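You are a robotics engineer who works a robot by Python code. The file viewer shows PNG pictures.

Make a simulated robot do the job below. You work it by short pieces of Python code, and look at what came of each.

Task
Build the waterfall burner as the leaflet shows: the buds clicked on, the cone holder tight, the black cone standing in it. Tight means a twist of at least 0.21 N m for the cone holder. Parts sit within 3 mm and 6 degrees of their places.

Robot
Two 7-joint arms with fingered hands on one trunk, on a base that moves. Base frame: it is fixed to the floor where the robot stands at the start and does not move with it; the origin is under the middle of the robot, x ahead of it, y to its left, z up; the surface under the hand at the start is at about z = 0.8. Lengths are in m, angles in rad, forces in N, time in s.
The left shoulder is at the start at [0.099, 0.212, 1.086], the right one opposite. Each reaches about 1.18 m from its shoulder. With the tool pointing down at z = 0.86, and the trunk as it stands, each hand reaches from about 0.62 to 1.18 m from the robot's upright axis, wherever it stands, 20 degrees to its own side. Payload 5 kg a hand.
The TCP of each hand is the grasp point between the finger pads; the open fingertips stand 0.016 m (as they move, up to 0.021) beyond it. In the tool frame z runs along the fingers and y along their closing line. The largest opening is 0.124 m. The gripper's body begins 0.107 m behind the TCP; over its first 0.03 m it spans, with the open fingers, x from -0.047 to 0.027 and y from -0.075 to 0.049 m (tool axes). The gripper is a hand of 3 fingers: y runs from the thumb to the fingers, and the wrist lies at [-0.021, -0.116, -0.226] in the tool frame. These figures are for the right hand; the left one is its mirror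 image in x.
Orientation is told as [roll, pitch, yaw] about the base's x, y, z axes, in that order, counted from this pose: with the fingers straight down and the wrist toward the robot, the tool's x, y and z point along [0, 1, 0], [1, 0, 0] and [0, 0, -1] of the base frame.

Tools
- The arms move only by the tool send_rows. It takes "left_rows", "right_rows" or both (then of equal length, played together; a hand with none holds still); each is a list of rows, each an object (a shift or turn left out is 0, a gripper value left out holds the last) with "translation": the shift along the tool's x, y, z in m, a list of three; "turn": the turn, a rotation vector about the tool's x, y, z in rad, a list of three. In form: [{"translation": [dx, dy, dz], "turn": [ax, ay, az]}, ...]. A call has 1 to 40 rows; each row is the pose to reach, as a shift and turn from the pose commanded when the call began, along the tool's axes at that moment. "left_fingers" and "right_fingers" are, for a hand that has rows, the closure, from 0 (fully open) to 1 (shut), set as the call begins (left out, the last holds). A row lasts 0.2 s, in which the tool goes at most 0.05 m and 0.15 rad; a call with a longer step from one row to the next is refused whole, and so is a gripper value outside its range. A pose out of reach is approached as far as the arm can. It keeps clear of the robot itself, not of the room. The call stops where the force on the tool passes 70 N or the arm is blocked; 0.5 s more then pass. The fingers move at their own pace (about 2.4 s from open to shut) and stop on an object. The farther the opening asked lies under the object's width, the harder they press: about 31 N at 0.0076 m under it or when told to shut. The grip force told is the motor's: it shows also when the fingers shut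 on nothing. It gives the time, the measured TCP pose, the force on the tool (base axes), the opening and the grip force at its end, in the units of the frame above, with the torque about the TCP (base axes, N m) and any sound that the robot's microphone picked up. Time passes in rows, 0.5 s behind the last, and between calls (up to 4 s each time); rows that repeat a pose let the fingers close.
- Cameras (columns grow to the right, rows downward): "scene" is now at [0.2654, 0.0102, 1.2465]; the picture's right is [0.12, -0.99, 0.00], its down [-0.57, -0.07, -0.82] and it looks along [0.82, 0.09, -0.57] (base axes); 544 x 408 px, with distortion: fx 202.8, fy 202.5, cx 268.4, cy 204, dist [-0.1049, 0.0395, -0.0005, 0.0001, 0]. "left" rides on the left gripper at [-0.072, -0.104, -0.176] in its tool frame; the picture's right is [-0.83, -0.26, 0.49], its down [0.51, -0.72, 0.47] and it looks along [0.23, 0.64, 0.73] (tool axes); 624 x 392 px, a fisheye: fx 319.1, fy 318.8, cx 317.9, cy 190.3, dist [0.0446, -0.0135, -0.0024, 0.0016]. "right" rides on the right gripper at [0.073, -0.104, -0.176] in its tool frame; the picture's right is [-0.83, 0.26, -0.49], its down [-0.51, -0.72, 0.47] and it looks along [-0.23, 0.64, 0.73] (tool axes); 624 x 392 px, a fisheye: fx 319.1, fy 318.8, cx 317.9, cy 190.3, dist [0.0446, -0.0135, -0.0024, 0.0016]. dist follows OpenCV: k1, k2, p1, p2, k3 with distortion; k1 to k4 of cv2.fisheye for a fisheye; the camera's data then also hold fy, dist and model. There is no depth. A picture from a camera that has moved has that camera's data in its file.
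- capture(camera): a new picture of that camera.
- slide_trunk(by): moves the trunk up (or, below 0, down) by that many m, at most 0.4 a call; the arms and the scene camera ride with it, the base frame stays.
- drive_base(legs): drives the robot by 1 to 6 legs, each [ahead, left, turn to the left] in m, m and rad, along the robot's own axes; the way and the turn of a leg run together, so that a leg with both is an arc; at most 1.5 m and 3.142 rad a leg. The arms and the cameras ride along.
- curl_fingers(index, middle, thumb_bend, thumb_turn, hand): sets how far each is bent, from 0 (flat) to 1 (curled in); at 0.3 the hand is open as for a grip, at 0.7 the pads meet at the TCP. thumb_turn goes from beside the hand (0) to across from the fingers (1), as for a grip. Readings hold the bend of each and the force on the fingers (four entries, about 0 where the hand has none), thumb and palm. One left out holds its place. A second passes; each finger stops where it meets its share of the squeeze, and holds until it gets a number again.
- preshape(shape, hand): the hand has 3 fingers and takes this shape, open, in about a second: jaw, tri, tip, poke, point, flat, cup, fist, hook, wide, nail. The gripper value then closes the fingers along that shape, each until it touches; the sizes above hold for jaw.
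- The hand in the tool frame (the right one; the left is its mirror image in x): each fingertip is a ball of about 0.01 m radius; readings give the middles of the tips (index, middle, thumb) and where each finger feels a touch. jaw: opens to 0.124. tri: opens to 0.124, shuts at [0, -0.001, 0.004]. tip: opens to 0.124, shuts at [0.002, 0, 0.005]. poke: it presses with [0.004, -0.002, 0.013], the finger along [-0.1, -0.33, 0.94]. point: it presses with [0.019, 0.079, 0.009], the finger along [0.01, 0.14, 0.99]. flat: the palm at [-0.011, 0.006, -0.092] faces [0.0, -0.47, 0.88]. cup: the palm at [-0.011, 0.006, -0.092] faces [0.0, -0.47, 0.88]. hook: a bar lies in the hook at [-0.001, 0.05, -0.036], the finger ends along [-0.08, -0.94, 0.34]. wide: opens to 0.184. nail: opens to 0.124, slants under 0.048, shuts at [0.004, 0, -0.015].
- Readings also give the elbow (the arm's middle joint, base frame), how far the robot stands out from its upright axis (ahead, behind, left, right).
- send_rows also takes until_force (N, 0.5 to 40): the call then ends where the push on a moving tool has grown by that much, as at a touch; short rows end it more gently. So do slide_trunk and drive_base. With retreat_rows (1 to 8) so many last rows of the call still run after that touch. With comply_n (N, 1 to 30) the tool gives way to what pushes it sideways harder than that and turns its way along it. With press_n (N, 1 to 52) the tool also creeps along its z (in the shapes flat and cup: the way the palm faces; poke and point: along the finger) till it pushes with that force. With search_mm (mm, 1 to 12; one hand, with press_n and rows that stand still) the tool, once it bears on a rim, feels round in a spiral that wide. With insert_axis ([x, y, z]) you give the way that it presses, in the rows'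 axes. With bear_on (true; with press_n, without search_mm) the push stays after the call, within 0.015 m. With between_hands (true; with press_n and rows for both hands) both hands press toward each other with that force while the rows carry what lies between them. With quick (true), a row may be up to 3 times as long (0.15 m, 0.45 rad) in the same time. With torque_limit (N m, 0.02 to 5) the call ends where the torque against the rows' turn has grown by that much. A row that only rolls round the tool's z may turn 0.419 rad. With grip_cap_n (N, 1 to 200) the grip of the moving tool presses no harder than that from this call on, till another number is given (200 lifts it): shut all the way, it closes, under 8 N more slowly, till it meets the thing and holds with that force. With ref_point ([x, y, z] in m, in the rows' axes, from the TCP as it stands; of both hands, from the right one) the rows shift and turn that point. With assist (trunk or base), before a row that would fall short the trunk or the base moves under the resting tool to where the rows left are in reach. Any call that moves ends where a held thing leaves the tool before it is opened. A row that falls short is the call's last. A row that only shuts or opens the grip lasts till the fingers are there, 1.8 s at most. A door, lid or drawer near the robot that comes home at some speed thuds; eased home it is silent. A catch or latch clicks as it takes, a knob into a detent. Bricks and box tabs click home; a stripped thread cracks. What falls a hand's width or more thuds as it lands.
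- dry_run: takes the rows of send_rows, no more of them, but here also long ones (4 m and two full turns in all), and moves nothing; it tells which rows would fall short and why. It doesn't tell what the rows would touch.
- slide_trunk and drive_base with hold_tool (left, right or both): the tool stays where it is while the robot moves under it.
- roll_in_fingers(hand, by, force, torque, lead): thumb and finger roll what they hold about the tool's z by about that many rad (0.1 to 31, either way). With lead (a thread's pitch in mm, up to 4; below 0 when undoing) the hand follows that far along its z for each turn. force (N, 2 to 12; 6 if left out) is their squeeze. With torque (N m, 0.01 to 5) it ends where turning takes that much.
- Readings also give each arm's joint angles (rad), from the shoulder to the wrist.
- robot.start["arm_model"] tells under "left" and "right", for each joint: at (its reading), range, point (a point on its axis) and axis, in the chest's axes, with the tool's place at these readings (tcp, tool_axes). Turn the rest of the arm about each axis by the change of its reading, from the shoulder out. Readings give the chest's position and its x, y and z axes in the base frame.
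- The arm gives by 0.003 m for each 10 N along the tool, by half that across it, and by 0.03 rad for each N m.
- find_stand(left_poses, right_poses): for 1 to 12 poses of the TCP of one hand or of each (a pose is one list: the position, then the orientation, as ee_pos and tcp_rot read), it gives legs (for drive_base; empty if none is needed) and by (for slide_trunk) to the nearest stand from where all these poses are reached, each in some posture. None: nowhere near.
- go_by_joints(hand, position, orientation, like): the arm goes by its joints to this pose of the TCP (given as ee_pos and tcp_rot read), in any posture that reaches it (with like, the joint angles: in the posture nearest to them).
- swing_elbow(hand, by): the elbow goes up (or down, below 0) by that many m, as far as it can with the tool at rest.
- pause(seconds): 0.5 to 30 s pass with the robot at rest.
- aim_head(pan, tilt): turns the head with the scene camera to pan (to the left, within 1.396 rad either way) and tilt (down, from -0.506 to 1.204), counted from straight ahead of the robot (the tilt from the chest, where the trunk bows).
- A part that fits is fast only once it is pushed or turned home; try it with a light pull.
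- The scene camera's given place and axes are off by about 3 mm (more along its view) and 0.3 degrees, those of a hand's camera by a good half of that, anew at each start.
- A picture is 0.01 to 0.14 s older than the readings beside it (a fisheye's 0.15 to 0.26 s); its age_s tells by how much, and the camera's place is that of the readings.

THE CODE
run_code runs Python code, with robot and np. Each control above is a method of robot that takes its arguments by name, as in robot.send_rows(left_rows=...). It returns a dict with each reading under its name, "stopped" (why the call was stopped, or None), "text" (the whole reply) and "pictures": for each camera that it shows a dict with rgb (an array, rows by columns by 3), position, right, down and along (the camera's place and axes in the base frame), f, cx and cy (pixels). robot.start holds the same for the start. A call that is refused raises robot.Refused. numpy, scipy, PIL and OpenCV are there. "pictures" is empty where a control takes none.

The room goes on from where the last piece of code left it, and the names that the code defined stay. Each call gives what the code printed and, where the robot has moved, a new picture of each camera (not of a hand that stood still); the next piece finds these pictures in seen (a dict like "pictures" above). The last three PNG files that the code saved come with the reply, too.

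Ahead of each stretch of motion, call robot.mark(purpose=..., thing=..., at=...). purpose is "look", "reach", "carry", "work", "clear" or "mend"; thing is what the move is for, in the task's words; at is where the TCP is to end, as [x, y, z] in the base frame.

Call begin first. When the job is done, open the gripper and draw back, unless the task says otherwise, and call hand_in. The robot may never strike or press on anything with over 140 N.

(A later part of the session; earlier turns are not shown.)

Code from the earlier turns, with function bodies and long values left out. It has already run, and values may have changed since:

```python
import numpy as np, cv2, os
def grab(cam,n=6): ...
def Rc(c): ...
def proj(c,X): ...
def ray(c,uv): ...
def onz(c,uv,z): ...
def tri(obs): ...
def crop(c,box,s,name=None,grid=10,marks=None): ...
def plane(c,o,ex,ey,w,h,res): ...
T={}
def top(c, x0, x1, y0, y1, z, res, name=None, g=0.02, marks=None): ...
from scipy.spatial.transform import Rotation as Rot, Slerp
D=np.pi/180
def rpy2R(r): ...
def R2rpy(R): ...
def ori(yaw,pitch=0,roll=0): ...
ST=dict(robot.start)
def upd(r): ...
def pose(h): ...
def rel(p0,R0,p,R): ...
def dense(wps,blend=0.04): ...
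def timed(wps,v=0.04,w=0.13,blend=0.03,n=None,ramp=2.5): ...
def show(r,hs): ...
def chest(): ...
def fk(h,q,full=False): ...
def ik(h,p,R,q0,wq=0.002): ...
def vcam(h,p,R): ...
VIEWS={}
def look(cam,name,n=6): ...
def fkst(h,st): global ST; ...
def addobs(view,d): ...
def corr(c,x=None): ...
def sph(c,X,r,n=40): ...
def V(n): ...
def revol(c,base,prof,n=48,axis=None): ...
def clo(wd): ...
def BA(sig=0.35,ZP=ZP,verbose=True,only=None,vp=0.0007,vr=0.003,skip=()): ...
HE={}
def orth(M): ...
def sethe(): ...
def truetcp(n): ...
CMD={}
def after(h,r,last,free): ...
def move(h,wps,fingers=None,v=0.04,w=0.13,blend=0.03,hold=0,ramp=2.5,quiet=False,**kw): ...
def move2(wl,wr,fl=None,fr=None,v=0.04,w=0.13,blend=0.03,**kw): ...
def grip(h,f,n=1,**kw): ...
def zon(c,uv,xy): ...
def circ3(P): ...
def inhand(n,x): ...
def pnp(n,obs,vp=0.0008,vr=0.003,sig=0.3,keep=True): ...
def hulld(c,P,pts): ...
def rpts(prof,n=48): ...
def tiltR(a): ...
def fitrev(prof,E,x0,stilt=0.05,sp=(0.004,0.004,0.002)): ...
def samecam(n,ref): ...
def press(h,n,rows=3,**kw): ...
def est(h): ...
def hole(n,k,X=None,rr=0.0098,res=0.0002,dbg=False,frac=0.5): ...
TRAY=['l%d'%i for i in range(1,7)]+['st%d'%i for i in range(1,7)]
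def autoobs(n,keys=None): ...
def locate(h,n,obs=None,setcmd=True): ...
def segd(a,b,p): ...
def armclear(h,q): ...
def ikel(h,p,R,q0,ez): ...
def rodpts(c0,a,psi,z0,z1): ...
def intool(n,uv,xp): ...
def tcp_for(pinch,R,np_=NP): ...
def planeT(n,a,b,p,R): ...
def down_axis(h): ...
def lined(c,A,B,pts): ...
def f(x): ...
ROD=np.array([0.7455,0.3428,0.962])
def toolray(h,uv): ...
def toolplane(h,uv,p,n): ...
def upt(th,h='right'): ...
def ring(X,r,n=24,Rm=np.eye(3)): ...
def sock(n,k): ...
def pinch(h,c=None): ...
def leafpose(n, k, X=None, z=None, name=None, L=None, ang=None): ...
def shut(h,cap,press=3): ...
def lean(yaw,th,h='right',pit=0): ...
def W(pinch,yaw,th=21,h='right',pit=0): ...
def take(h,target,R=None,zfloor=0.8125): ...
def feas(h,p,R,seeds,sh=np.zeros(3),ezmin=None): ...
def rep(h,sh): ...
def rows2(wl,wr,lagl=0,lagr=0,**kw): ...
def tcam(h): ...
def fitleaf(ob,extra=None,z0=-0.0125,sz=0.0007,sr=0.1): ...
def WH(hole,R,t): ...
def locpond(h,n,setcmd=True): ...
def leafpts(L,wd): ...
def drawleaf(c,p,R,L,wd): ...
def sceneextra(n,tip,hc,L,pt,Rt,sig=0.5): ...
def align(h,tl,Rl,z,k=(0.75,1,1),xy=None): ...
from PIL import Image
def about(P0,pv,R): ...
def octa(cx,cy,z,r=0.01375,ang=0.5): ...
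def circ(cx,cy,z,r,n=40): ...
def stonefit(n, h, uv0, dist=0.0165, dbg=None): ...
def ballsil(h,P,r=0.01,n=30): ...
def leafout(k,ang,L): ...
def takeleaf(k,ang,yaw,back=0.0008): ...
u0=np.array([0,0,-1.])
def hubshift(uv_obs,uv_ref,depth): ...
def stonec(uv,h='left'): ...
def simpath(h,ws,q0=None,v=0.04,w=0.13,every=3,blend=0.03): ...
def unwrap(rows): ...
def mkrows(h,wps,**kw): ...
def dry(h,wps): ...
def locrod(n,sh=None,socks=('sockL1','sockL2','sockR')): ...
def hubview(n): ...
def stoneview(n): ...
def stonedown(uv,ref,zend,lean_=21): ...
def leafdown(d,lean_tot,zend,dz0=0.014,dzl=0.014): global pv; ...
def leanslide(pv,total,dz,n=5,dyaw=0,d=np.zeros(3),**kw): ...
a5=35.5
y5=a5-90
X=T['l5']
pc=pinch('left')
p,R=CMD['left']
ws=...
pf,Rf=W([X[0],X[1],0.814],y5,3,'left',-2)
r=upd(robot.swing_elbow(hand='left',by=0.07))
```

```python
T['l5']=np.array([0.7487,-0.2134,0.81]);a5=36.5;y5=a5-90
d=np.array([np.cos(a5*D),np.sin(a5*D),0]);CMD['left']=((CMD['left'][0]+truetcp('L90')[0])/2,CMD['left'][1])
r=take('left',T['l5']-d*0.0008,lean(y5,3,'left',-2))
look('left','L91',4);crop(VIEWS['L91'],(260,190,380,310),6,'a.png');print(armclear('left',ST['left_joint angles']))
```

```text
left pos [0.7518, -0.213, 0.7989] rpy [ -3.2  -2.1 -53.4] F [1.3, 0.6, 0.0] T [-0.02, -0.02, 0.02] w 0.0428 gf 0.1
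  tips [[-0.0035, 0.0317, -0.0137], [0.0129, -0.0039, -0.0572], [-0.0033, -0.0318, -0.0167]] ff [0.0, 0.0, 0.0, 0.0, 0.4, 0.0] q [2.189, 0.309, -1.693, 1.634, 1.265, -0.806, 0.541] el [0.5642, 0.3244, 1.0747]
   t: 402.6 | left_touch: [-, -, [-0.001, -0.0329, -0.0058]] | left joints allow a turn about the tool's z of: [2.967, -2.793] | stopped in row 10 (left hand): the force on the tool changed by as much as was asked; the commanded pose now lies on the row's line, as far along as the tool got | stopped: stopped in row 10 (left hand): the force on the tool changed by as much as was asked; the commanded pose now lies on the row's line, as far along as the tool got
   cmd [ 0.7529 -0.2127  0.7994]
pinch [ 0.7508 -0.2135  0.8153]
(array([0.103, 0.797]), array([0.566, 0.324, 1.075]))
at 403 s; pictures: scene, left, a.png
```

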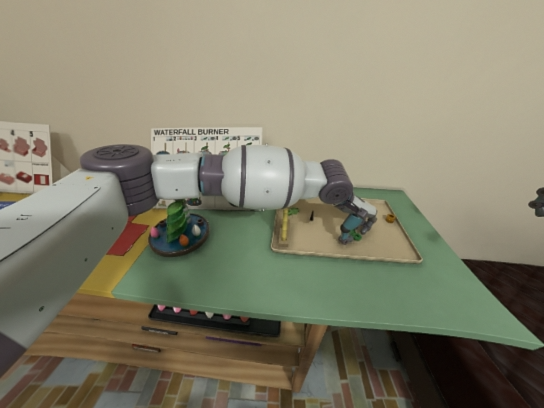

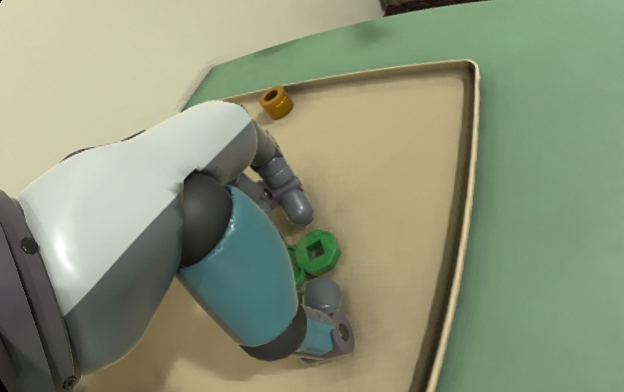

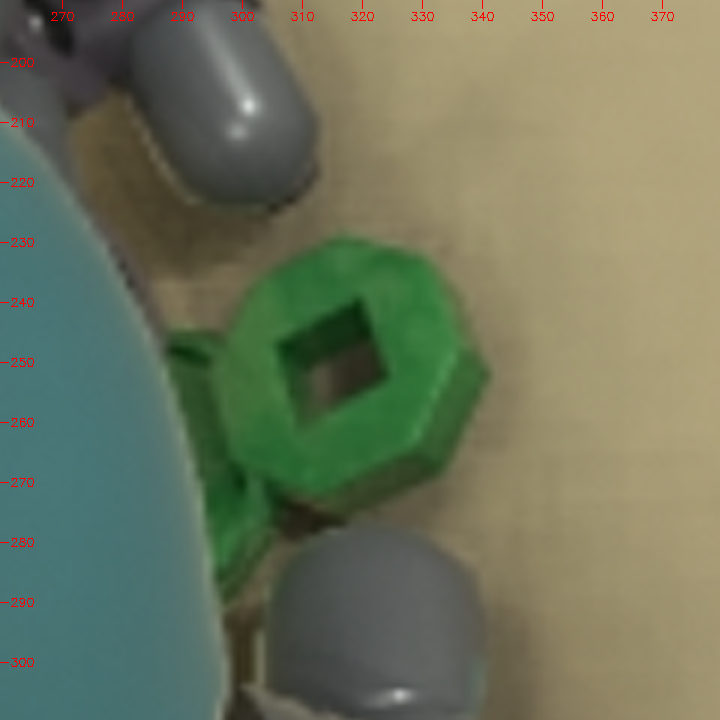

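```python
a=toolplane('left',(315,250.2),u0*0.0115,u0);b=toolplane('left',(310,250.5),u0*0.0115,u0);p,R=CMD['left'];d=R@(a-b);d[2]=0;print(a.round(4),b.round(4),d.round(4))
r=move('left',[(p+d+[0,0,0.0003],R)],v=0.003,ramp=1)
look('left','L92',3);crop(VIEWS['L92'],(270,205,350,290),8,'a.png')
r=shut('left',12)
robot.mark(purpose='carry',thing='fifth leaf',at=[0.7455,0.3445,0.92])
p,R=CMD['left']
r=move('left',[(p+[0,0,0.035],R)],v=0.008,ramp=1.5)
look('left','L93',4);crop(VIEWS['L93'],(270,205,350,290),8,'c.png')
```

```text
[-0.0049 -0.0012 -0.0115] [-0.0015  0.0004 -0.0115] [-0.0037 -0.0007  0.    ]
left pos [0.7493, -0.2143, 0.7998] rpy [ -3.2  -2.1 -53.4] F [-0.6, -0.1, 0.5] T [0.05, 0.03, -0.01] w 0.0428 gf 0.0
  tips [[-0.0035, 0.0317, -0.0137], [0.0129, -0.0039, -0.0572], [-0.0025, -0.0318, -0.0158]] ff [0.0, 0.0, 0.1, 0.0, 0.6, 0.1] q [2.189, 0.309, -1.691, 1.642, 1.258, -0.81, 0.552] el [0.5642, 0.3244, 1.0747]
   t: 403.4 | left_touch: [-, -, [-0.003, -0.0329, -0.0057]] | left joints allow a turn about the tool's z of: [2.967, -2.793] | stopped: None
   cmd [ 0.7493 -0.2134  0.7997]
left pos [0.7493, -0.2145, 0.8] rpy [ -3.2  -2.1 -53.4] F [0.0, -0.4, 2.3] T [-0.01, -0.01, 0.0] w 0.0198 gf 12.3
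  tips [[-0.0053, 0.0193, -0.0144], [0.0132, -0.005, -0.0699], [-0.0038, -0.0246, -0.016]] ff [11.2, 0.0, 0.0, 0.0, 10.9, 0.0] q [2.187, 0.309, -1.689, 1.642, 1.257, -0.81, 0.553] el [0.5642, 0.3244, 1.0747]
   t: 405.8 | left_mean force: [-0.05, -0.41, 3.83] | left_touch: [[-0.0021, 0.0128, -0.0086], -, [-0.0009, -0.0168, -0.0102]] | right_mean force: [-0.01, 0.21, 0.01] | left joints allow a turn about the tool's z of: [2.967, -2.793] | stopped: None
left pos [0.749, -0.2162, 0.8338] rpy [ -3.2  -2.1 -53.4] F [-0.4, 0.4, -0.3] T [0.03, -0.02, -0.02] w 0.0194 gf 12.2
  tips [[-0.0053, 0.0193, -0.0144], [0.0121, -0.0044, -0.0714], [-0.0038, -0.0246, -0.016]] ff [10.3, 0.1, 0.1, 0.0, 9.9, 0.1] q [2.217, 0.312, -1.656, 1.648, 1.299, -0.85, 0.536] el [0.5647, 0.3265, 1.0894]
   t: 407.3 | left_touch: [[-0.0019, 0.0129, -0.0088], -, [-0.0013, -0.0163, -0.0094]] | left joints allow a turn about the tool's z of: [2.967, -2.793] | stopped: None
   cmd [ 0.7499 -0.2143  0.8355]
at 407 s; pictures: scene, left, a.png, c.png
```

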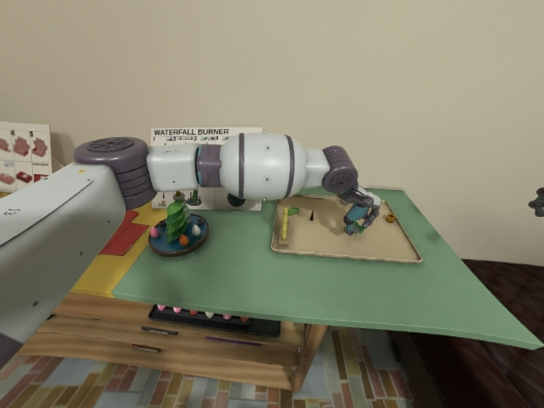

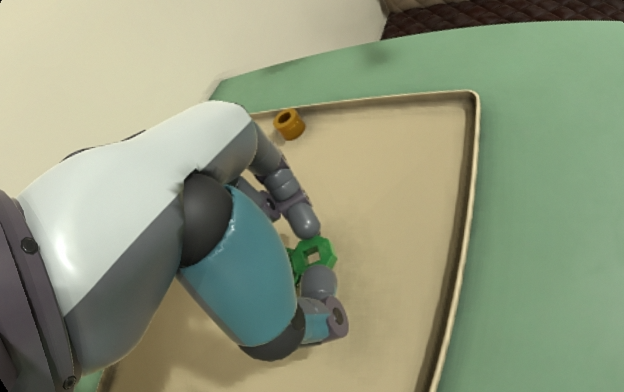

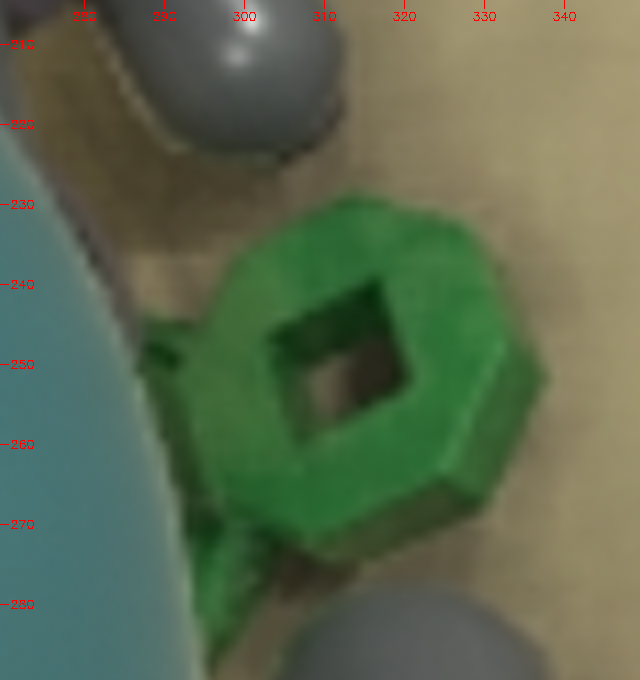

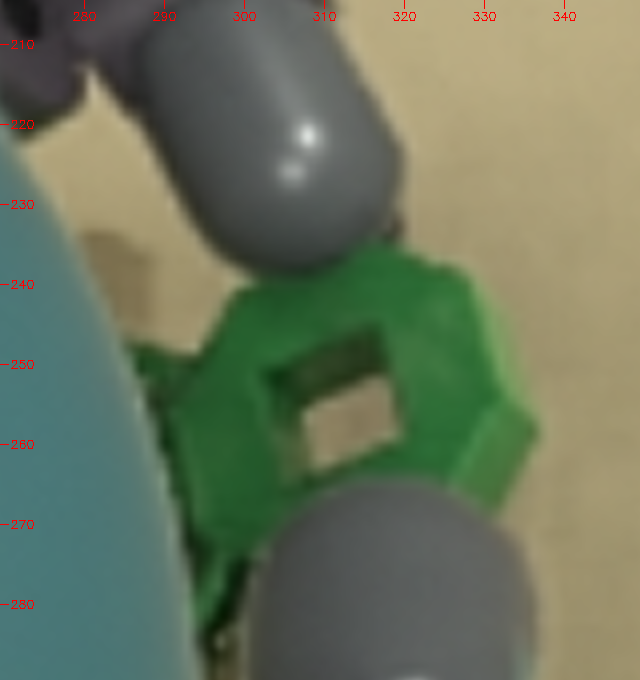

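```python
TRAY.remove('l5')
tl=np.array([-0.0013,-0.003,-0.0119]);p,R=CMD['left'];Rr=lean(92.5,4,'left',-1.2)
ws=[(p+[0,0,0.06],R),WH([0.75,-0.14,1.0],lean(-28,3,'left',-2),tl),WH([0.75,0.06,1.008],lean(30,3,'left',-2),tl),WH([0.748,0.30,1.005],lean(86,4,'left',-1.2),tl),WH([ROD[0]+0.0008,ROD[1]-0.0005,0.985],Rr,tl)]
t_=dry('left',ws);print(t_)
if t_.startswith('every'):
    r=move('left',ws,v=0.036,blend=0.035)
    look('left','L94',8);crop(VIEWS['L94'],(280,220,360,295),11,'a.png',grid=5)
    look('scene','S19',6); VIEWS['S19']['dx']=np.zeros(6);crop(V('S19'),(135,150,215,230),10,'b.png')
```

```text
every row is in reach
left fingertips at the last pose, as now bent (base frame): [[0.746, 0.365, 0.984], [0.725, 0.34, 1.039], [0.746, 0.322, 0.985]]
left pos [0.7433, 0.3468, 0.97] rpy [-4.1 -1.3 92.7] F [-0.4, -0.2, -1.1] T [0.02, -0.03, 0.02] w 0.0194 gf 12.3
  tips [[-0.0053, 0.0193, -0.0144], [0.0121, -0.0044, -0.0714], [-0.0038, -0.0246, -0.016]] ff [10.0, 0.0, 0.1, 0.1, 10.0, 0.1] q [2.649, 0.85, -1.944, 1.82, 1.386, -1.976, 2.47] el [0.4111, 0.5485, 1.2242]
   t: 412.7 | left_touch: [[-0.0015, 0.0117, -0.0078], -, [-0.0006, -0.0165, -0.0107]] | left joints allow a turn about the tool's z of: [5.236, -0.698] | stopped: None
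   cmd [0.7457 0.3455 0.9731]
at 413 s; pictures: scene, left, a.png, b.png
```

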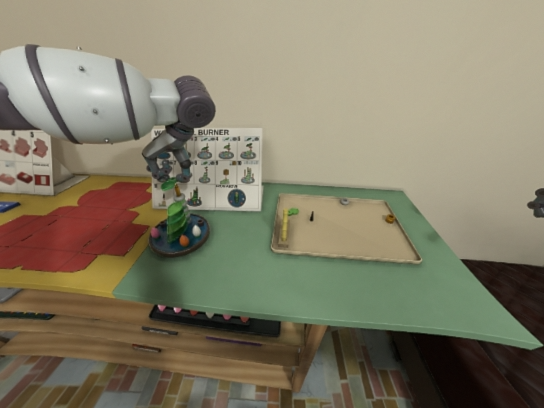

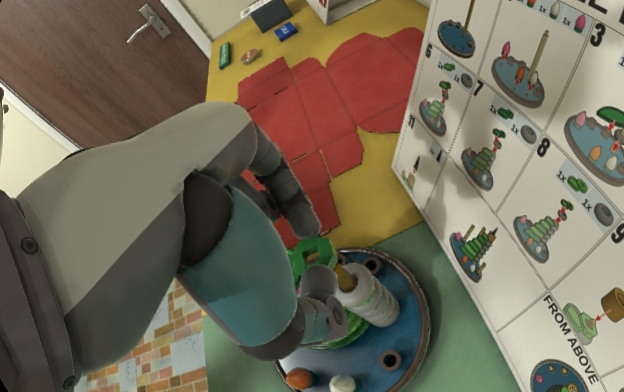

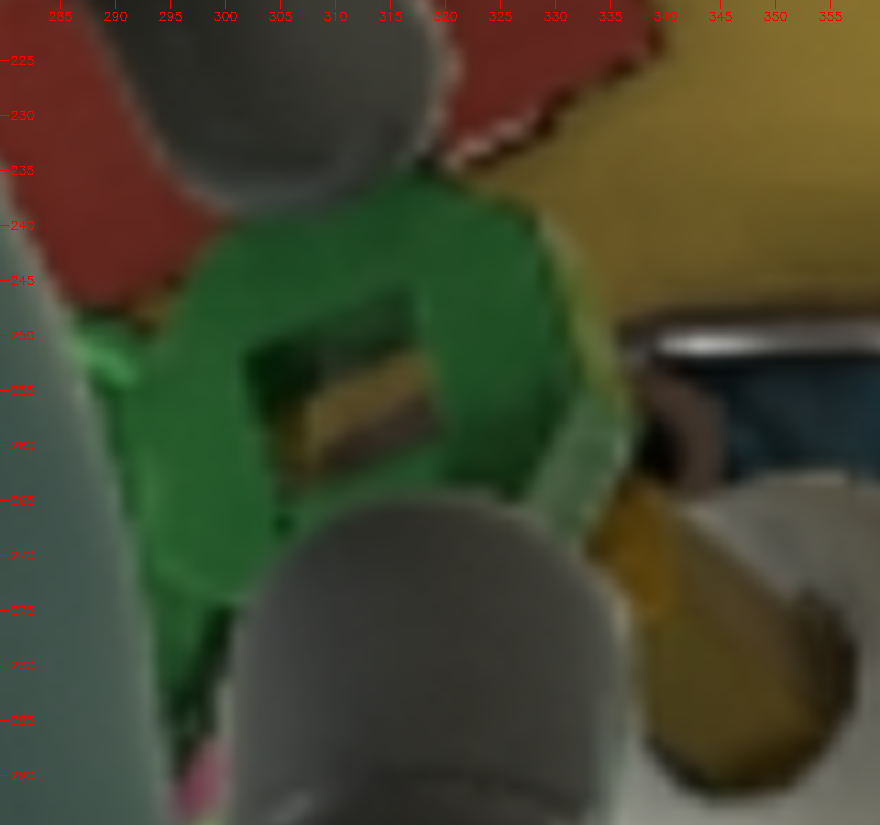

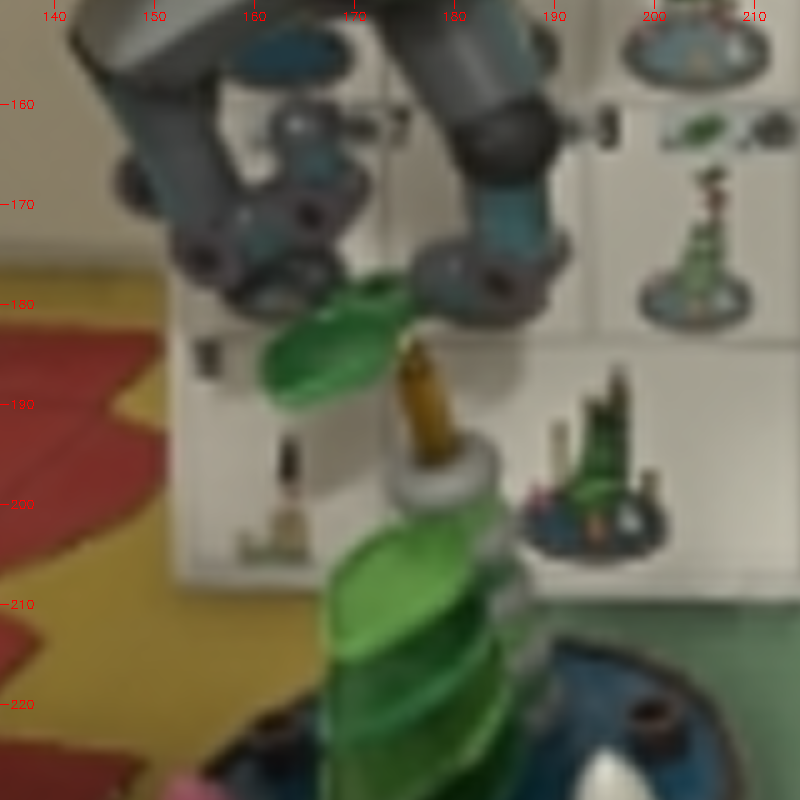

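```python
ADES=Rot.from_rotvec([0,0,179*D]).as_matrix()
cmd0=CMD['left']
pt,Rt,pe=locrod('L94',{'shA':(338,263.3),'shB':(340.3,274.3)},('sockR',))
ob={'h--':(316.8,245.3),'h+-':(301.8,251.3),'h++':(304.8,266.3),'h-+':(319.8,259.7),'g+-':(307.3,255.5),'v2':(328.3,239),'v3':(332,254.7),'b3':(337.3,258.5),'v6':(293.8,271)}
tl,Rl=fitleaf(ob,z0=-0.012)
print('hole true',(pt+Rt@tl).round(4),'est',(pe+Rt@tl).round(4),'leaf err',Rot.from_matrix((Rt@Rl).T@ADES).as_rotvec()/D)
CMD['left']=((pt+pe+cmd0[0])/3,Rt)
w1=align('left',tl,Rl,0.976,xy=(0.7466,0.3428));w2=(w1[0]+[0,0,-0.0125],w1[1]);print(R2rpy(w1[1])/D, w1[0]-CMD['left'][0])
if Rot.from_matrix(w1[1]@Rt.T).magnitude()<7*D and np.linalg.norm((w1[0]-CMD['left'][0])[:2])<0.004:
    r=move('left',[w1,w2],v=0.004,w=0.04,blend=0.001,ramp=1.5,until_force=2.5);hubview('L95')
```

```text
L94 dx [-0.4  -0.01 -0.34] [0.01 0.01 0.07] res [ 0.2 -0.  -0.4 -0.5  0.2  0.5]
true [0.7439 0.346  0.971 ] [-4.18 -1.27 92.78] est [0.7436 0.3467 0.9703] [-4.16 -1.35 92.75] cmd [0.7457 0.3455 0.9731]
leaf in tool [-0.0014 -0.0035 -0.0123] roll,sag,yaw [-0.8 -4.  -2.9] sd [1.2 1.  0.6] res [-1.4 -0.7  0.2  0.2  0.9 -1.3  0.4 -0.6  0.6 -0.  -1.2  0.7  0.6  0.3
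 -0.2  1.2  0.1  0.3 -0.4 -0.1 -0.7 -0.5]
hole true [0.7446 0.3423 0.9833] est [0.7443 0.343  0.9826] leaf err [ 2.26730051 -0.05855737 -0.85336177]
[-4.00722694  0.3849641  91.91278873] [ 0.00153677  0.00012246 -0.0078537 ]
left pos [0.7462, 0.348, 0.9591] rpy [-3.8  0.6 91.6] F [-0.2, 0.5, -0.3] T [-0.01, 0.0, -0.02] w 0.02 gf 12.0
  tips [[-0.0053, 0.0193, -0.0144], [0.0133, -0.0031, -0.0723], [-0.0038, -0.0246, -0.016]] ff [11.4, 0.0, 0.0, 0.1, 11.4, 0.1] q [2.63, 0.866, -1.934, 1.819, 1.386, -1.944, 2.449] el [0.4075, 0.5528, 1.2137]
   t: 414.2 | left_touch: [[-0.0011, 0.0122, -0.008], -, [-0.0012, -0.0163, -0.0097]] | left joints allow a turn about the tool's z of: [5.236, -0.698] | stopped in row 5 (left hand): the force on the tool changed by as much as was asked; the commanded pose now lies on the row's line, as far along as the tool got | stopped: stopped in row 5 (left hand): the force on the tool changed by as much as was asked; the commanded pose now lies on the row's line, as far along as the tool got
   cmd [0.7459 0.3475 0.9591]
hole est [0.7466 0.3441 0.9715] leaf err [0.3 0.3 0.2]
[[310.7 255.4]
 [316.2 259.4]]
at 414 s; pictures: scene, left, a.png
```

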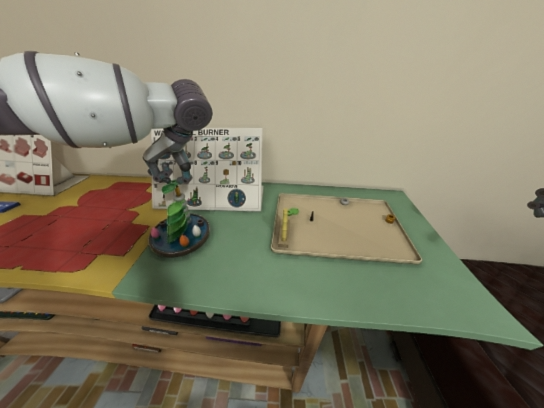

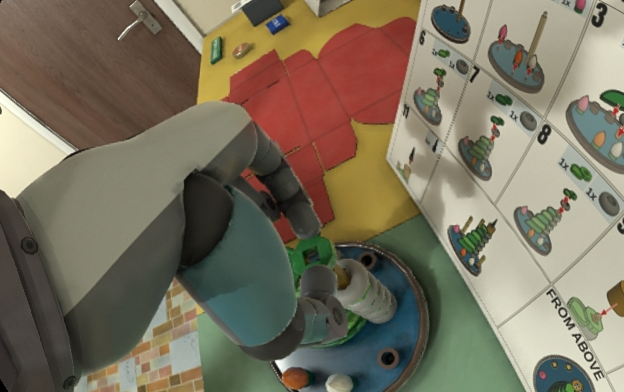

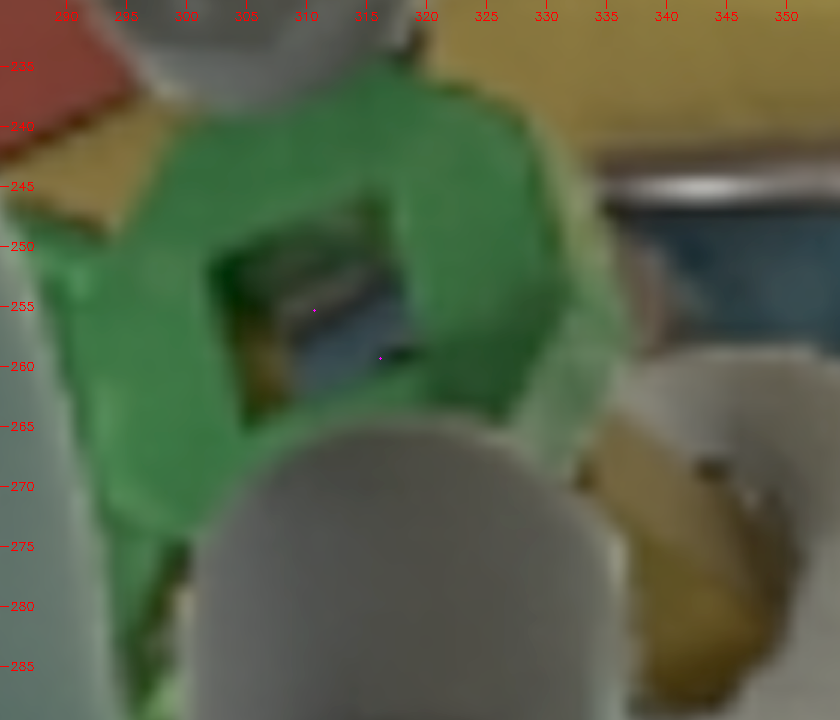

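```python
d=hubshift((318.8,263.5),(316.2,259.4),0.008);print(d)
pt,Rt,pe=locrod('L95',{'shA':(335.5,263.5),'shB':(337.8,274.5)},('sockR',));print('hole true',(pt+Rt@tl).round(4))
p,R=CMD['left'];d=d*0.85
r=move('left',[(p+d*0.6+[0,0,0.001],R),(p+d+[0,0,0.0008],R),(p+d+[0,0,-0.008],R)],v=0.002,w=0.04,blend=0.0,ramp=1,until_force=3)
hubview('L96')
```

```text
[ 0.00098288 -0.0035329   0.        ]
L95 dx [-3.15 -2.79 -1.79] [-0.04 -0.02  0.39] res [ 1.5  0.4 -1.2 -1.  -0.2  0.5]
true [0.7439 0.3494 0.9633] [-4.05  0.61 91.93] est [0.7459 0.3475 0.9591] [-3.73  0.66 91.7 ] cmd [0.7459 0.3475 0.9591]
hole true [0.7446 0.346  0.9757]
left pos [0.7448, 0.3442, 0.9568] rpy [-3.7  0.6 91.7] F [0.0, 0.0, -0.7] T [0.02, -0.03, 0.02] w 0.02 gf 12.2
  tips [[-0.0053, 0.0193, -0.0144], [0.0133, -0.0031, -0.0723], [-0.0038, -0.0246, -0.016]] ff [11.3, 0.0, 0.0, 0.1, 10.9, 0.0] q [2.621, 0.862, -1.929, 1.822, 1.386, -1.946, 2.459] el [0.4116, 0.5543, 1.2128]
   t: 416.1 | left_touch: [[-0.0008, 0.0125, -0.0079], -, [-0.002, -0.016, -0.0103]] | left joints allow a turn about the tool's z of: [5.236, -0.873] | stopped in row 7 (left hand): the force on the tool changed by as much as was asked; the commanded pose now lies on the row's line, as far along as the tool got | stopped: stopped in row 7 (left hand): the force on the tool changed by as much as was asked; the commanded pose now lies on the row's line, as far along as the tool got
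   cmd [0.7449 0.3437 0.9561]
hole est [0.7456 0.3404 0.9685] leaf err [0.3 0.3 0.2]
[[310.7 255.4]
 [316.2 259.4]]
at 416 s; pictures: scene, left, a.png
```

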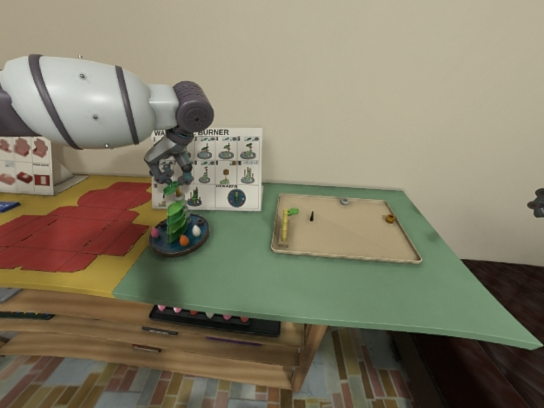

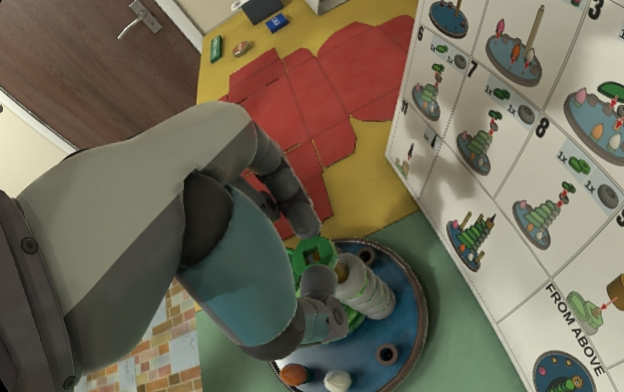

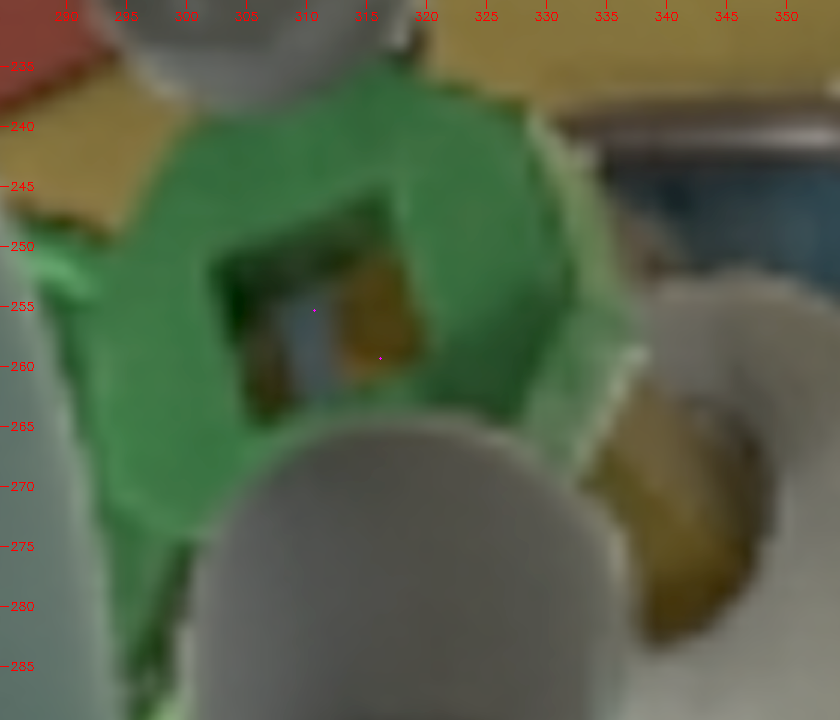

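```python
d=hubshift((317.5,255.8),(314.9,258.4),0.006);print(d);d*=0.8
p,R=CMD['left']
r=move('left',[(p+d+[0,0,0.0002],R),(p+d+[0,0,-0.0075],R)],v=0.002,w=0.04,blend=0.0,ramp=1,until_force=3)
hubview('L97')
```

```text
[0.00219179 0.000963   0.        ]
left pos [0.7478, 0.344, 0.9483] rpy [-3.8  0.6 91.6] F [-1.1, 0.0, 0.3] T [0.03, -0.02, 0.0] w 0.02 gf 12.2
  tips [[-0.0053, 0.0193, -0.0144], [0.0133, -0.0031, -0.0723], [-0.0038, -0.0246, -0.016]] ff [11.3, 0.0, 0.0, 0.0, 11.1, 0.0] q [2.611, 0.86, -1.929, 1.819, 1.377, -1.939, 2.461] el [0.412, 0.5549, 1.2099]
   t: 417.8 | left_touch: [[-0.0004, 0.0116, -0.0076], -, [-0.0021, -0.0163, -0.0102]] | left joints allow a turn about the tool's z of: [5.236, -0.873] | stopped: None
   cmd [0.7467 0.3445 0.9486]
hole est [0.7484 0.3402 0.9614] leaf err [0.3 0.2 0.2]
[[310.7 255.4]
 [316.2 259.4]]
at 418 s; pictures: scene, left, a.png
```

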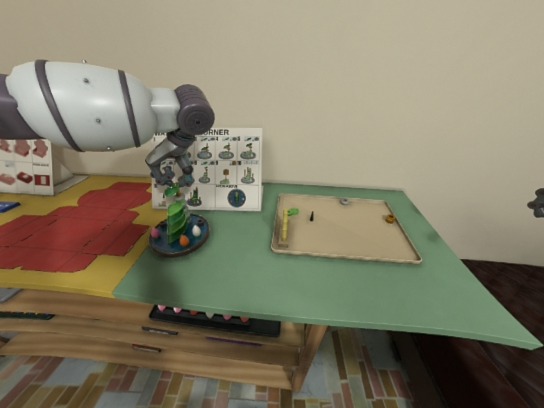

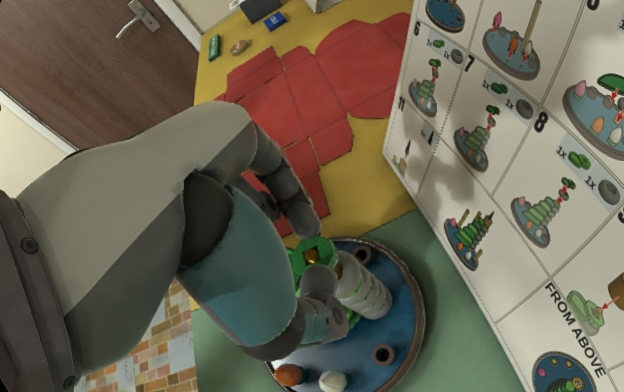

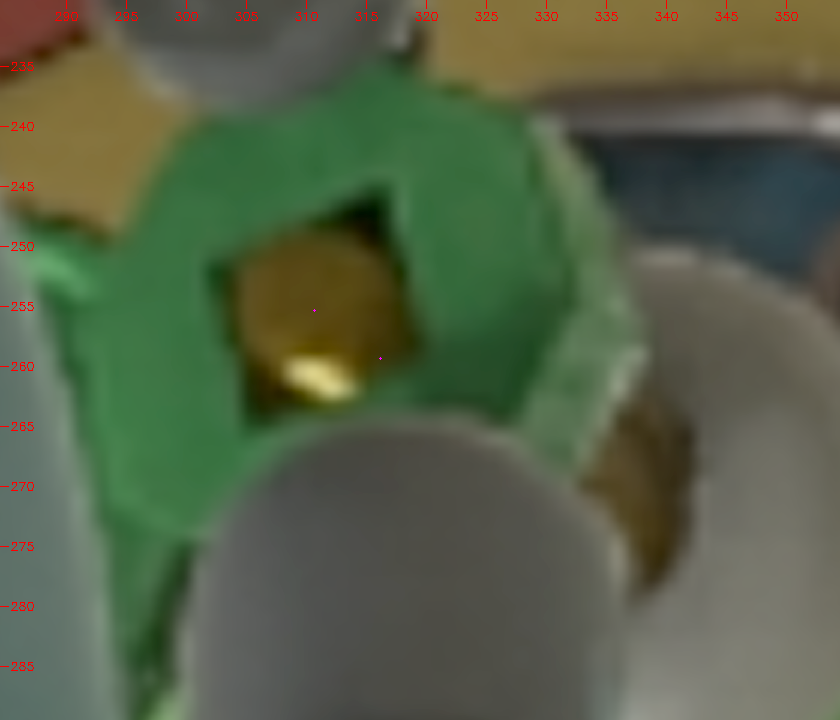

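```python
r=leafdown(np.array([-0.0001,0.0001,0]),10,0.914,dz0=0.012,dzl=0.007)
look('left','L98',4);crop(VIEWS['L98'],(260,200,380,320),7,'a.png')
```

```text
left pos [0.7468, 0.3451, 0.9367] rpy [-3.7  0.6 91.6] F [-1.3, 0.2, 0.1] T [0.01, 0.0, 0.02] w 0.02 gf 11.9
  tips [[-0.0053, 0.0193, -0.0144], [0.0133, -0.0031, -0.0723], [-0.0038, -0.0246, -0.016]] ff [11.6, 0.1, 0.0, 0.0, 11.3, 0.0] q [2.592, 0.864, -1.93, 1.824, 1.365, -1.929, 2.47] el [0.4175, 0.5526, 1.2034]
   t: 419.3 | left_touch: [[-0.0009, 0.012, -0.0073], -, [-0.0013, -0.0159, -0.0105]] | left joints allow a turn about the tool's z of: [5.236, -0.873] | stopped: None
   cmd [0.7466 0.3446 0.9366]
left pos [0.7492, 0.3442, 0.9285] rpy [-13.8   0.5  91.8] F [0.5, 0.6, 0.6] T [-0.04, 0.03, -0.03] w 0.0198 gf 11.8
  tips [[-0.0053, 0.0193, -0.0144], [0.0133, -0.0031, -0.0723], [-0.0038, -0.0246, -0.016]] ff [10.5, 0.1, 0.0, 0.0, 10.4, 0.1] q [2.601, 0.911, -1.948, 1.936, 1.248, -1.861, 2.608] el [0.3982, 0.5681, 1.1984]
   t: 420.8 | left_touch: [[-0.0013, 0.0118, -0.0081], -, [-0.0012, -0.0161, -0.0088]] | left joints allow a turn about the tool's z of: [5.411, -0.524] | stopped: None
   cmd [0.748  0.3447 0.9297]
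left pos [0.7486, 0.3448, 0.9196] rpy [-13.8   0.5  91.8] F [-0.9, 1.2, -0.2] T [-0.01, -0.02, 0.01] w 0.0189 gf 11.8
  tips [[-0.0047, 0.018, -0.0152], [0.0133, -0.0031, -0.0723], [-0.0029, -0.0231, -0.016]] ff [10.2, 0.1, 0.0, 0.0, 9.4, 0.0] q [2.583, 0.913, -1.946, 1.939, 1.236, -1.855, 2.616] el [0.4004, 0.5709, 1.1893]
   t: 422.2 | left_touch: [[0.0016, 0.011, -0.0068], -, [0.002, -0.0161, -0.0055]] | left joints allow a turn about the tool's z of: [5.411, -0.524] | stopped in row 5 (left hand): the force on the tool changed by as much as was asked; the commanded pose now lies on the row's line, as far along as the tool got | stopped: stopped in row 5 (left hand): the force on the tool changed by as much as was asked; the commanded pose now lies on the row's line, as far along as the tool got
   cmd [0.748  0.3456 0.9196]
at 422 s; pictures: scene, left, a.png
```

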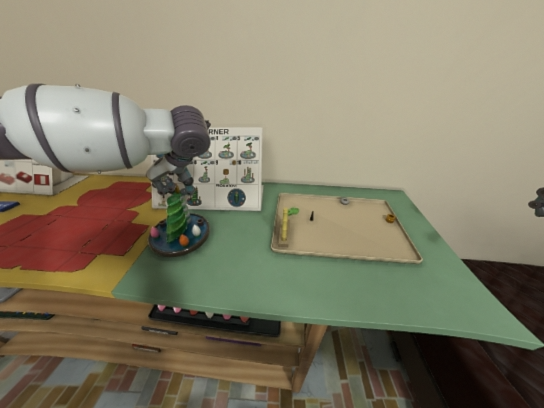

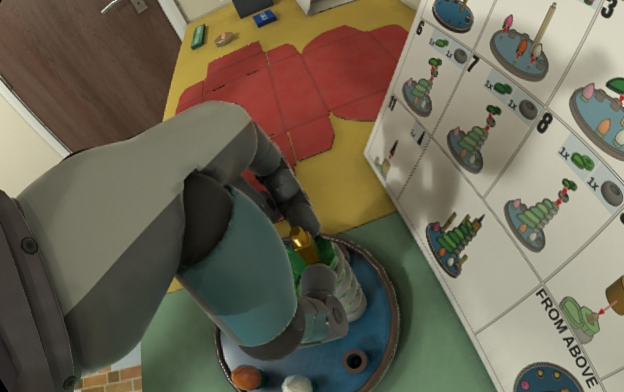

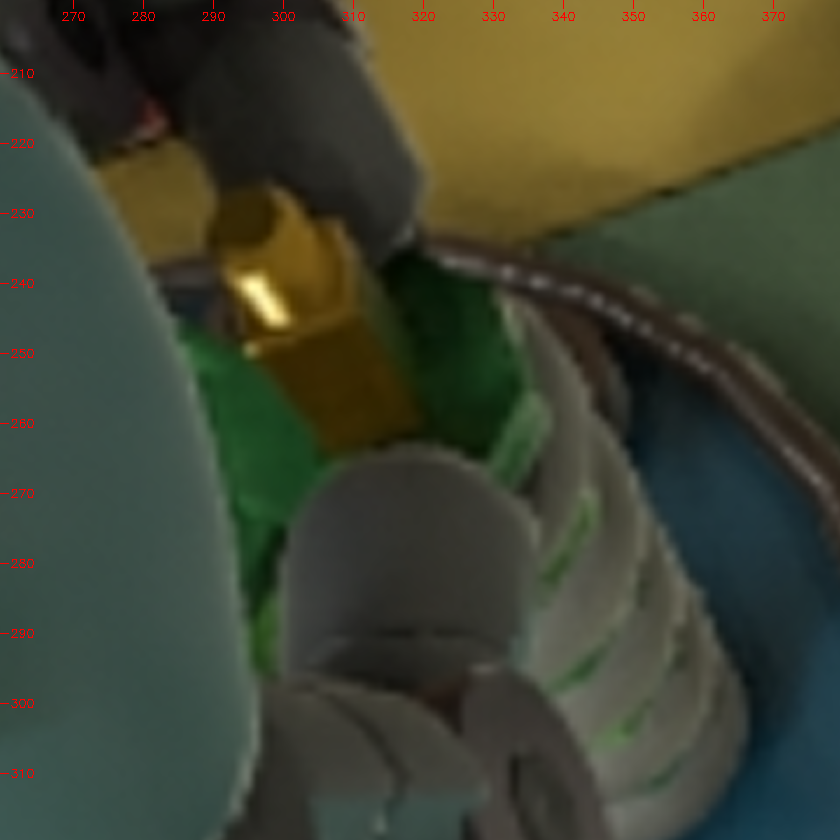

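```python
robot.mark(purpose='clear',thing='fifth leaf',at=[0.748,0.345,1.0])
p,R=CMD['left']
r=move('left',[(p+[0,0,0.0005],R)],fingers=clo(0.044),v=0.005,hold=1)
X=T['st3'];print(X)
top(V('L38'),0.90,0.99,-0.30,-0.17,0.8133,0.00015,'a.png',g=0.01,marks=[X])
top(V('L72'),0.90,0.99,-0.30,-0.17,0.8133,0.00015,'b.png',g=0.01,marks=[X])
pc=pinch('left');p,R=CMD['left']
for yw,ln in((-87,0),(-87,-4),(-89,-6),(86,24),(88,28)):
    ws=[(p+[0,0,1.005-pc[2]],R),W([0.82,0.08,1.015],(92+yw)/2,(14+ln)/2,'left'),W([X[0]-0.03,X[1]+0.04,0.92],yw,ln,'left',-2),W([X[0],X[1],0.842],yw,ln,'left',-2)]
    print(yw,ln,dry('left',ws+[W([X[0],X[1],0.812],yw,ln,'left',-2)]))
```

```text
left pos [0.7486, 0.3448, 0.9196] rpy [-13.8   0.5  91.8] F [-0.4, -0.1, -0.2] T [0.03, 0.0, 0.01] w 0.0433 gf 0.1
  tips [[-0.0035, 0.0319, -0.0147], [0.0127, -0.0042, -0.0572], [-0.0035, -0.0335, -0.0154]] ff [0.1, 0.1, 0.1, 0.0, 0.0, 0.0] q [2.581, 0.913, -1.946, 1.939, 1.236, -1.855, 2.616] el [0.4004, 0.5709, 1.1893]
   t: 423.9 | left joints allow a turn about the tool's z of: [5.411, -0.524] | stopped: None
   cmd [0.748  0.3456 0.9201]
[ 0.94662613 -0.2131612   0.81568082]
-87 0 every row is in reach
left fingertips at the last pose, as now bent (base frame): [[0.948, -0.247, 0.812], [0.962, -0.208, 0.854], [0.945, -0.182, 0.812]]
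-87 -4 every row is in reach
left fingertips at the last pose, as now bent (base frame): [[0.948, -0.247, 0.812], [0.959, -0.208, 0.855], [0.945, -0.182, 0.812]]
-89 -6 every row is in reach
left fingertips at the last pose, as now bent (base frame): [[0.947, -0.247, 0.812], [0.958, -0.209, 0.855], [0.946, -0.182, 0.812]]
86 24 every row is in reach
left fingertips at the last pose, as now bent (base frame): [[0.949, -0.183, 0.812], [0.915, -0.217, 0.844], [0.944, -0.247, 0.812]]
88 28 every row is in reach
left fingertips at the last pose, as now bent (base frame): [[0.948, -0.183, 0.812], [0.913, -0.218, 0.841], [0.945, -0.248, 0.812]]
at 424 s; pictures: scene, left, a.png, b.png
```

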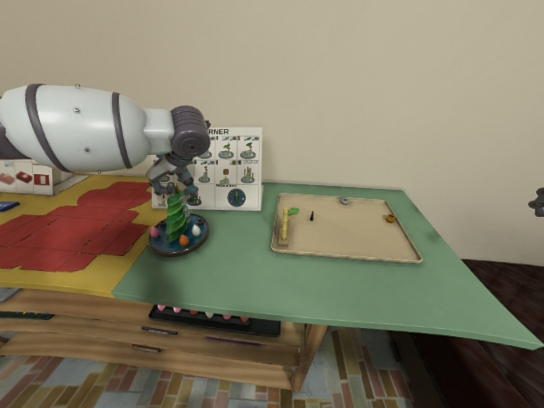

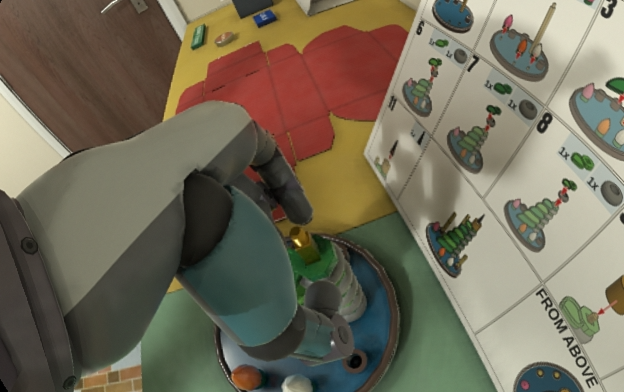

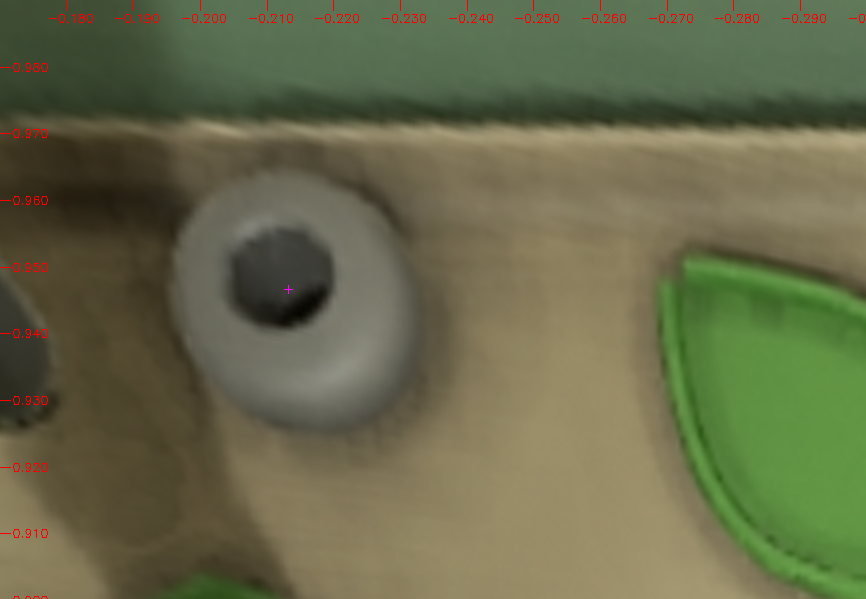

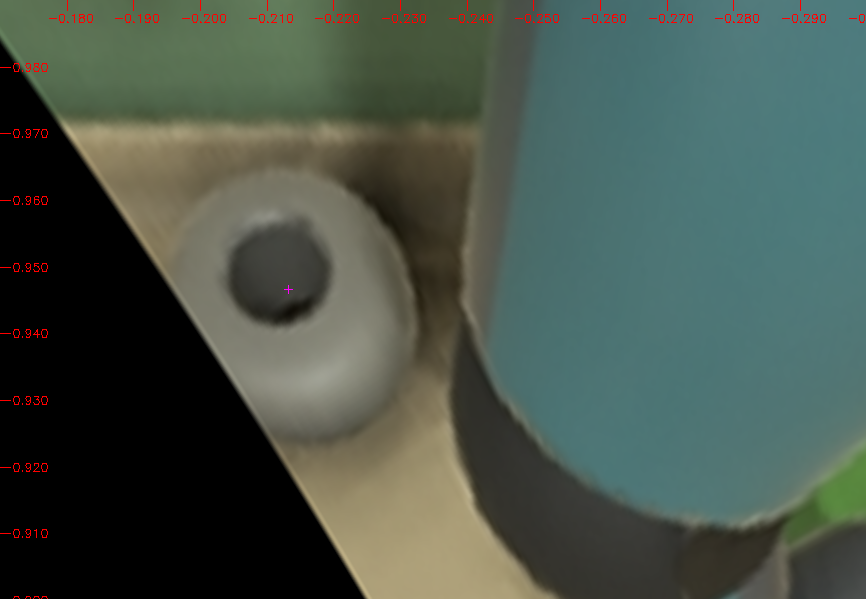

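```python
robot.mark(purpose='reach',thing='sixth stone',at=[0.95,-0.213,0.80])
yw,ln=87,26
ws=[(p+[0,0,1.005-pc[2]],R),W([0.82,0.06,1.015],90,22,'left'),W([X[0]-0.03,X[1]+0.04,0.92],yw,ln,'left',-1),W([X[0],X[1],0.842],yw,ln,'left',-1)]
t_=dry('left',ws+[W([X[0]+0.003,X[1]-0.003,0.81],yw,ln,'left',-1)]);print(t_)
q=simpath('left',ws+[W([X[0],X[1],0.814],yw,ln,'left',-1)],every=4)
if t_.startswith('every'):
    r=move('left',ws)
    look('left','L99',6)
    try: locate('left','L99');CMD['left']=((CMD['left'][0]+ws[-1][0])/2,CMD['left'][1])
    except Exception as e: print(e)
    c=V('L99');crop(c,(250,180,430,380),4,'a.png',marks=proj(c,circ(*X[:2],0.8157,0.0075)));print(armclear('left',ST['left_joint angles']))
```

```text
left hand would fall short: row 5 (row 5: joint 2 at its end (1 is at the shoulder); short by 0.003 m and 0.0 rad; the last pose is in reach with the trunk moved by -0.05 m; with assist the robot looks for a place from which the rows are in reach)
left fingertips at the last pose, as now bent (base frame): [[0.952, -0.186, 0.81], [0.917, -0.22, 0.841], [0.948, -0.251, 0.81]]
0 [0.748 0.346 0.928] [ 2.67  0.89 -2.04  1.94  1.28 -1.81  2.63] 0.0 clr (array([0.303, 1.   ]), array([0.397, 0.564, 1.218]))
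4 [0.772 0.256 0.992] [ 2.76  0.7  -2.04  1.86  1.42 -1.82  2.7 ] 0.0 clr (array([0.299, 1.   ]), array([0.436, 0.495, 1.276]))
8 [0.812 0.101 0.998] [ 2.73  0.38 -2.02  1.69  1.49 -1.79  2.84] 0.0 clr (array([0.271, 1.   ]), array([0.5  , 0.361, 1.301]))
12 [ 0.866 -0.042  0.958] [ 2.64  0.07 -2.05  1.38  1.5  -1.72  2.86] 0.0 clr (array([0.264, 0.758]), array([0.54 , 0.213, 1.273]))
16 [ 0.924 -0.176  0.894] [ 2.42 -0.25 -2.01  0.88  1.36 -1.71  2.72] 0.0 clr (array([0.228, 0.393]), array([0.547, 0.065, 1.169]))
20 [ 0.951 -0.213  0.798] [ 2.09 -0.4  -1.64  0.48  0.8  -1.72  2.54] 0.0005 clr (array([0.17, 0.27]), array([ 0.522, -0.007,  1.036]))
at 424 s; pictures: scene
```

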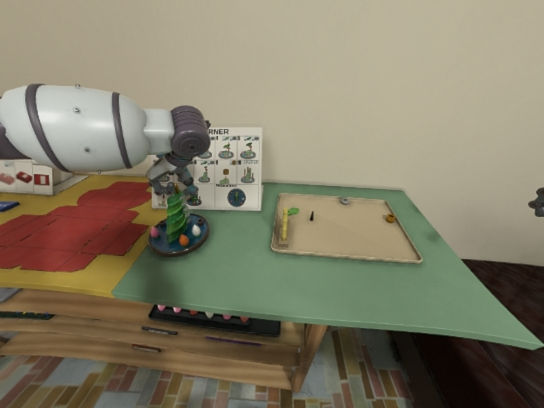

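```python
def marg(yw,ln,pit):
    ws=[(p+[0,0,1.005-pc[2]],R),W([0.82,0.08,1.015],(92+yw)/2,(14+ln)/2,'left'),W([X[0]-0.03,X[1]+0.04,0.92],yw,ln,'left',pit),W([X[0],X[1],0.842],yw,ln,'left',pit)]
    t_=dry('left',ws+[W([X[0]+0.012,X[1]-0.012,0.808],yw,ln,'left',pit)]);return t_.split('\n')[0][:140]
for a_ in((84,21,0),(84,24,0),(82,24,0),(84,24,2),(-87,0,-2),(-85,0,-2),(-85,-4,-2),(-85,-8,-2),(-87,-8,-2)): print(a_,marg(*a_))
```

```text
(84, 21, 0) left hand would fall short: row 5 (row 5: joint 2 at its end (1 is at the shoulder); short by 0.029 m and 0.0 rad; the last pose is in reach
(84, 24, 0) left hand would fall short: row 5 (row 5: joint 2 at its end (1 is at the shoulder); short by 0.015 m and 0.0 rad; the last pose is in reach
(82, 24, 0) left hand would fall short: row 5 (row 5: joint 2 at its end (1 is at the shoulder); short by 0.004 m and 0.0 rad; the last pose is in reach
(84, 24, 2) left hand would fall short: row 5 (row 5: joint 2 at its end (1 is at the shoulder); short by 0.006 m and 0.0 rad; the last pose is in reach
(-87, 0, -2) left hand would fall short: row 5 (row 5: the arm is stretched; short by 0.028 m and 0.0 rad; the last pose is in reach with the trunk moved
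(-85, 0, -2) left hand would fall short: row 5 (row 5: the arm is stretched; short by 0.019 m and 0.0 rad; the last pose is in reach with the trunk moved
(-85, -4, -2) every row is in reach
(-85, -8, -2) every row is in reach
(-87, -8, -2) every row is in reach
at 424 s; pictures: scene
```

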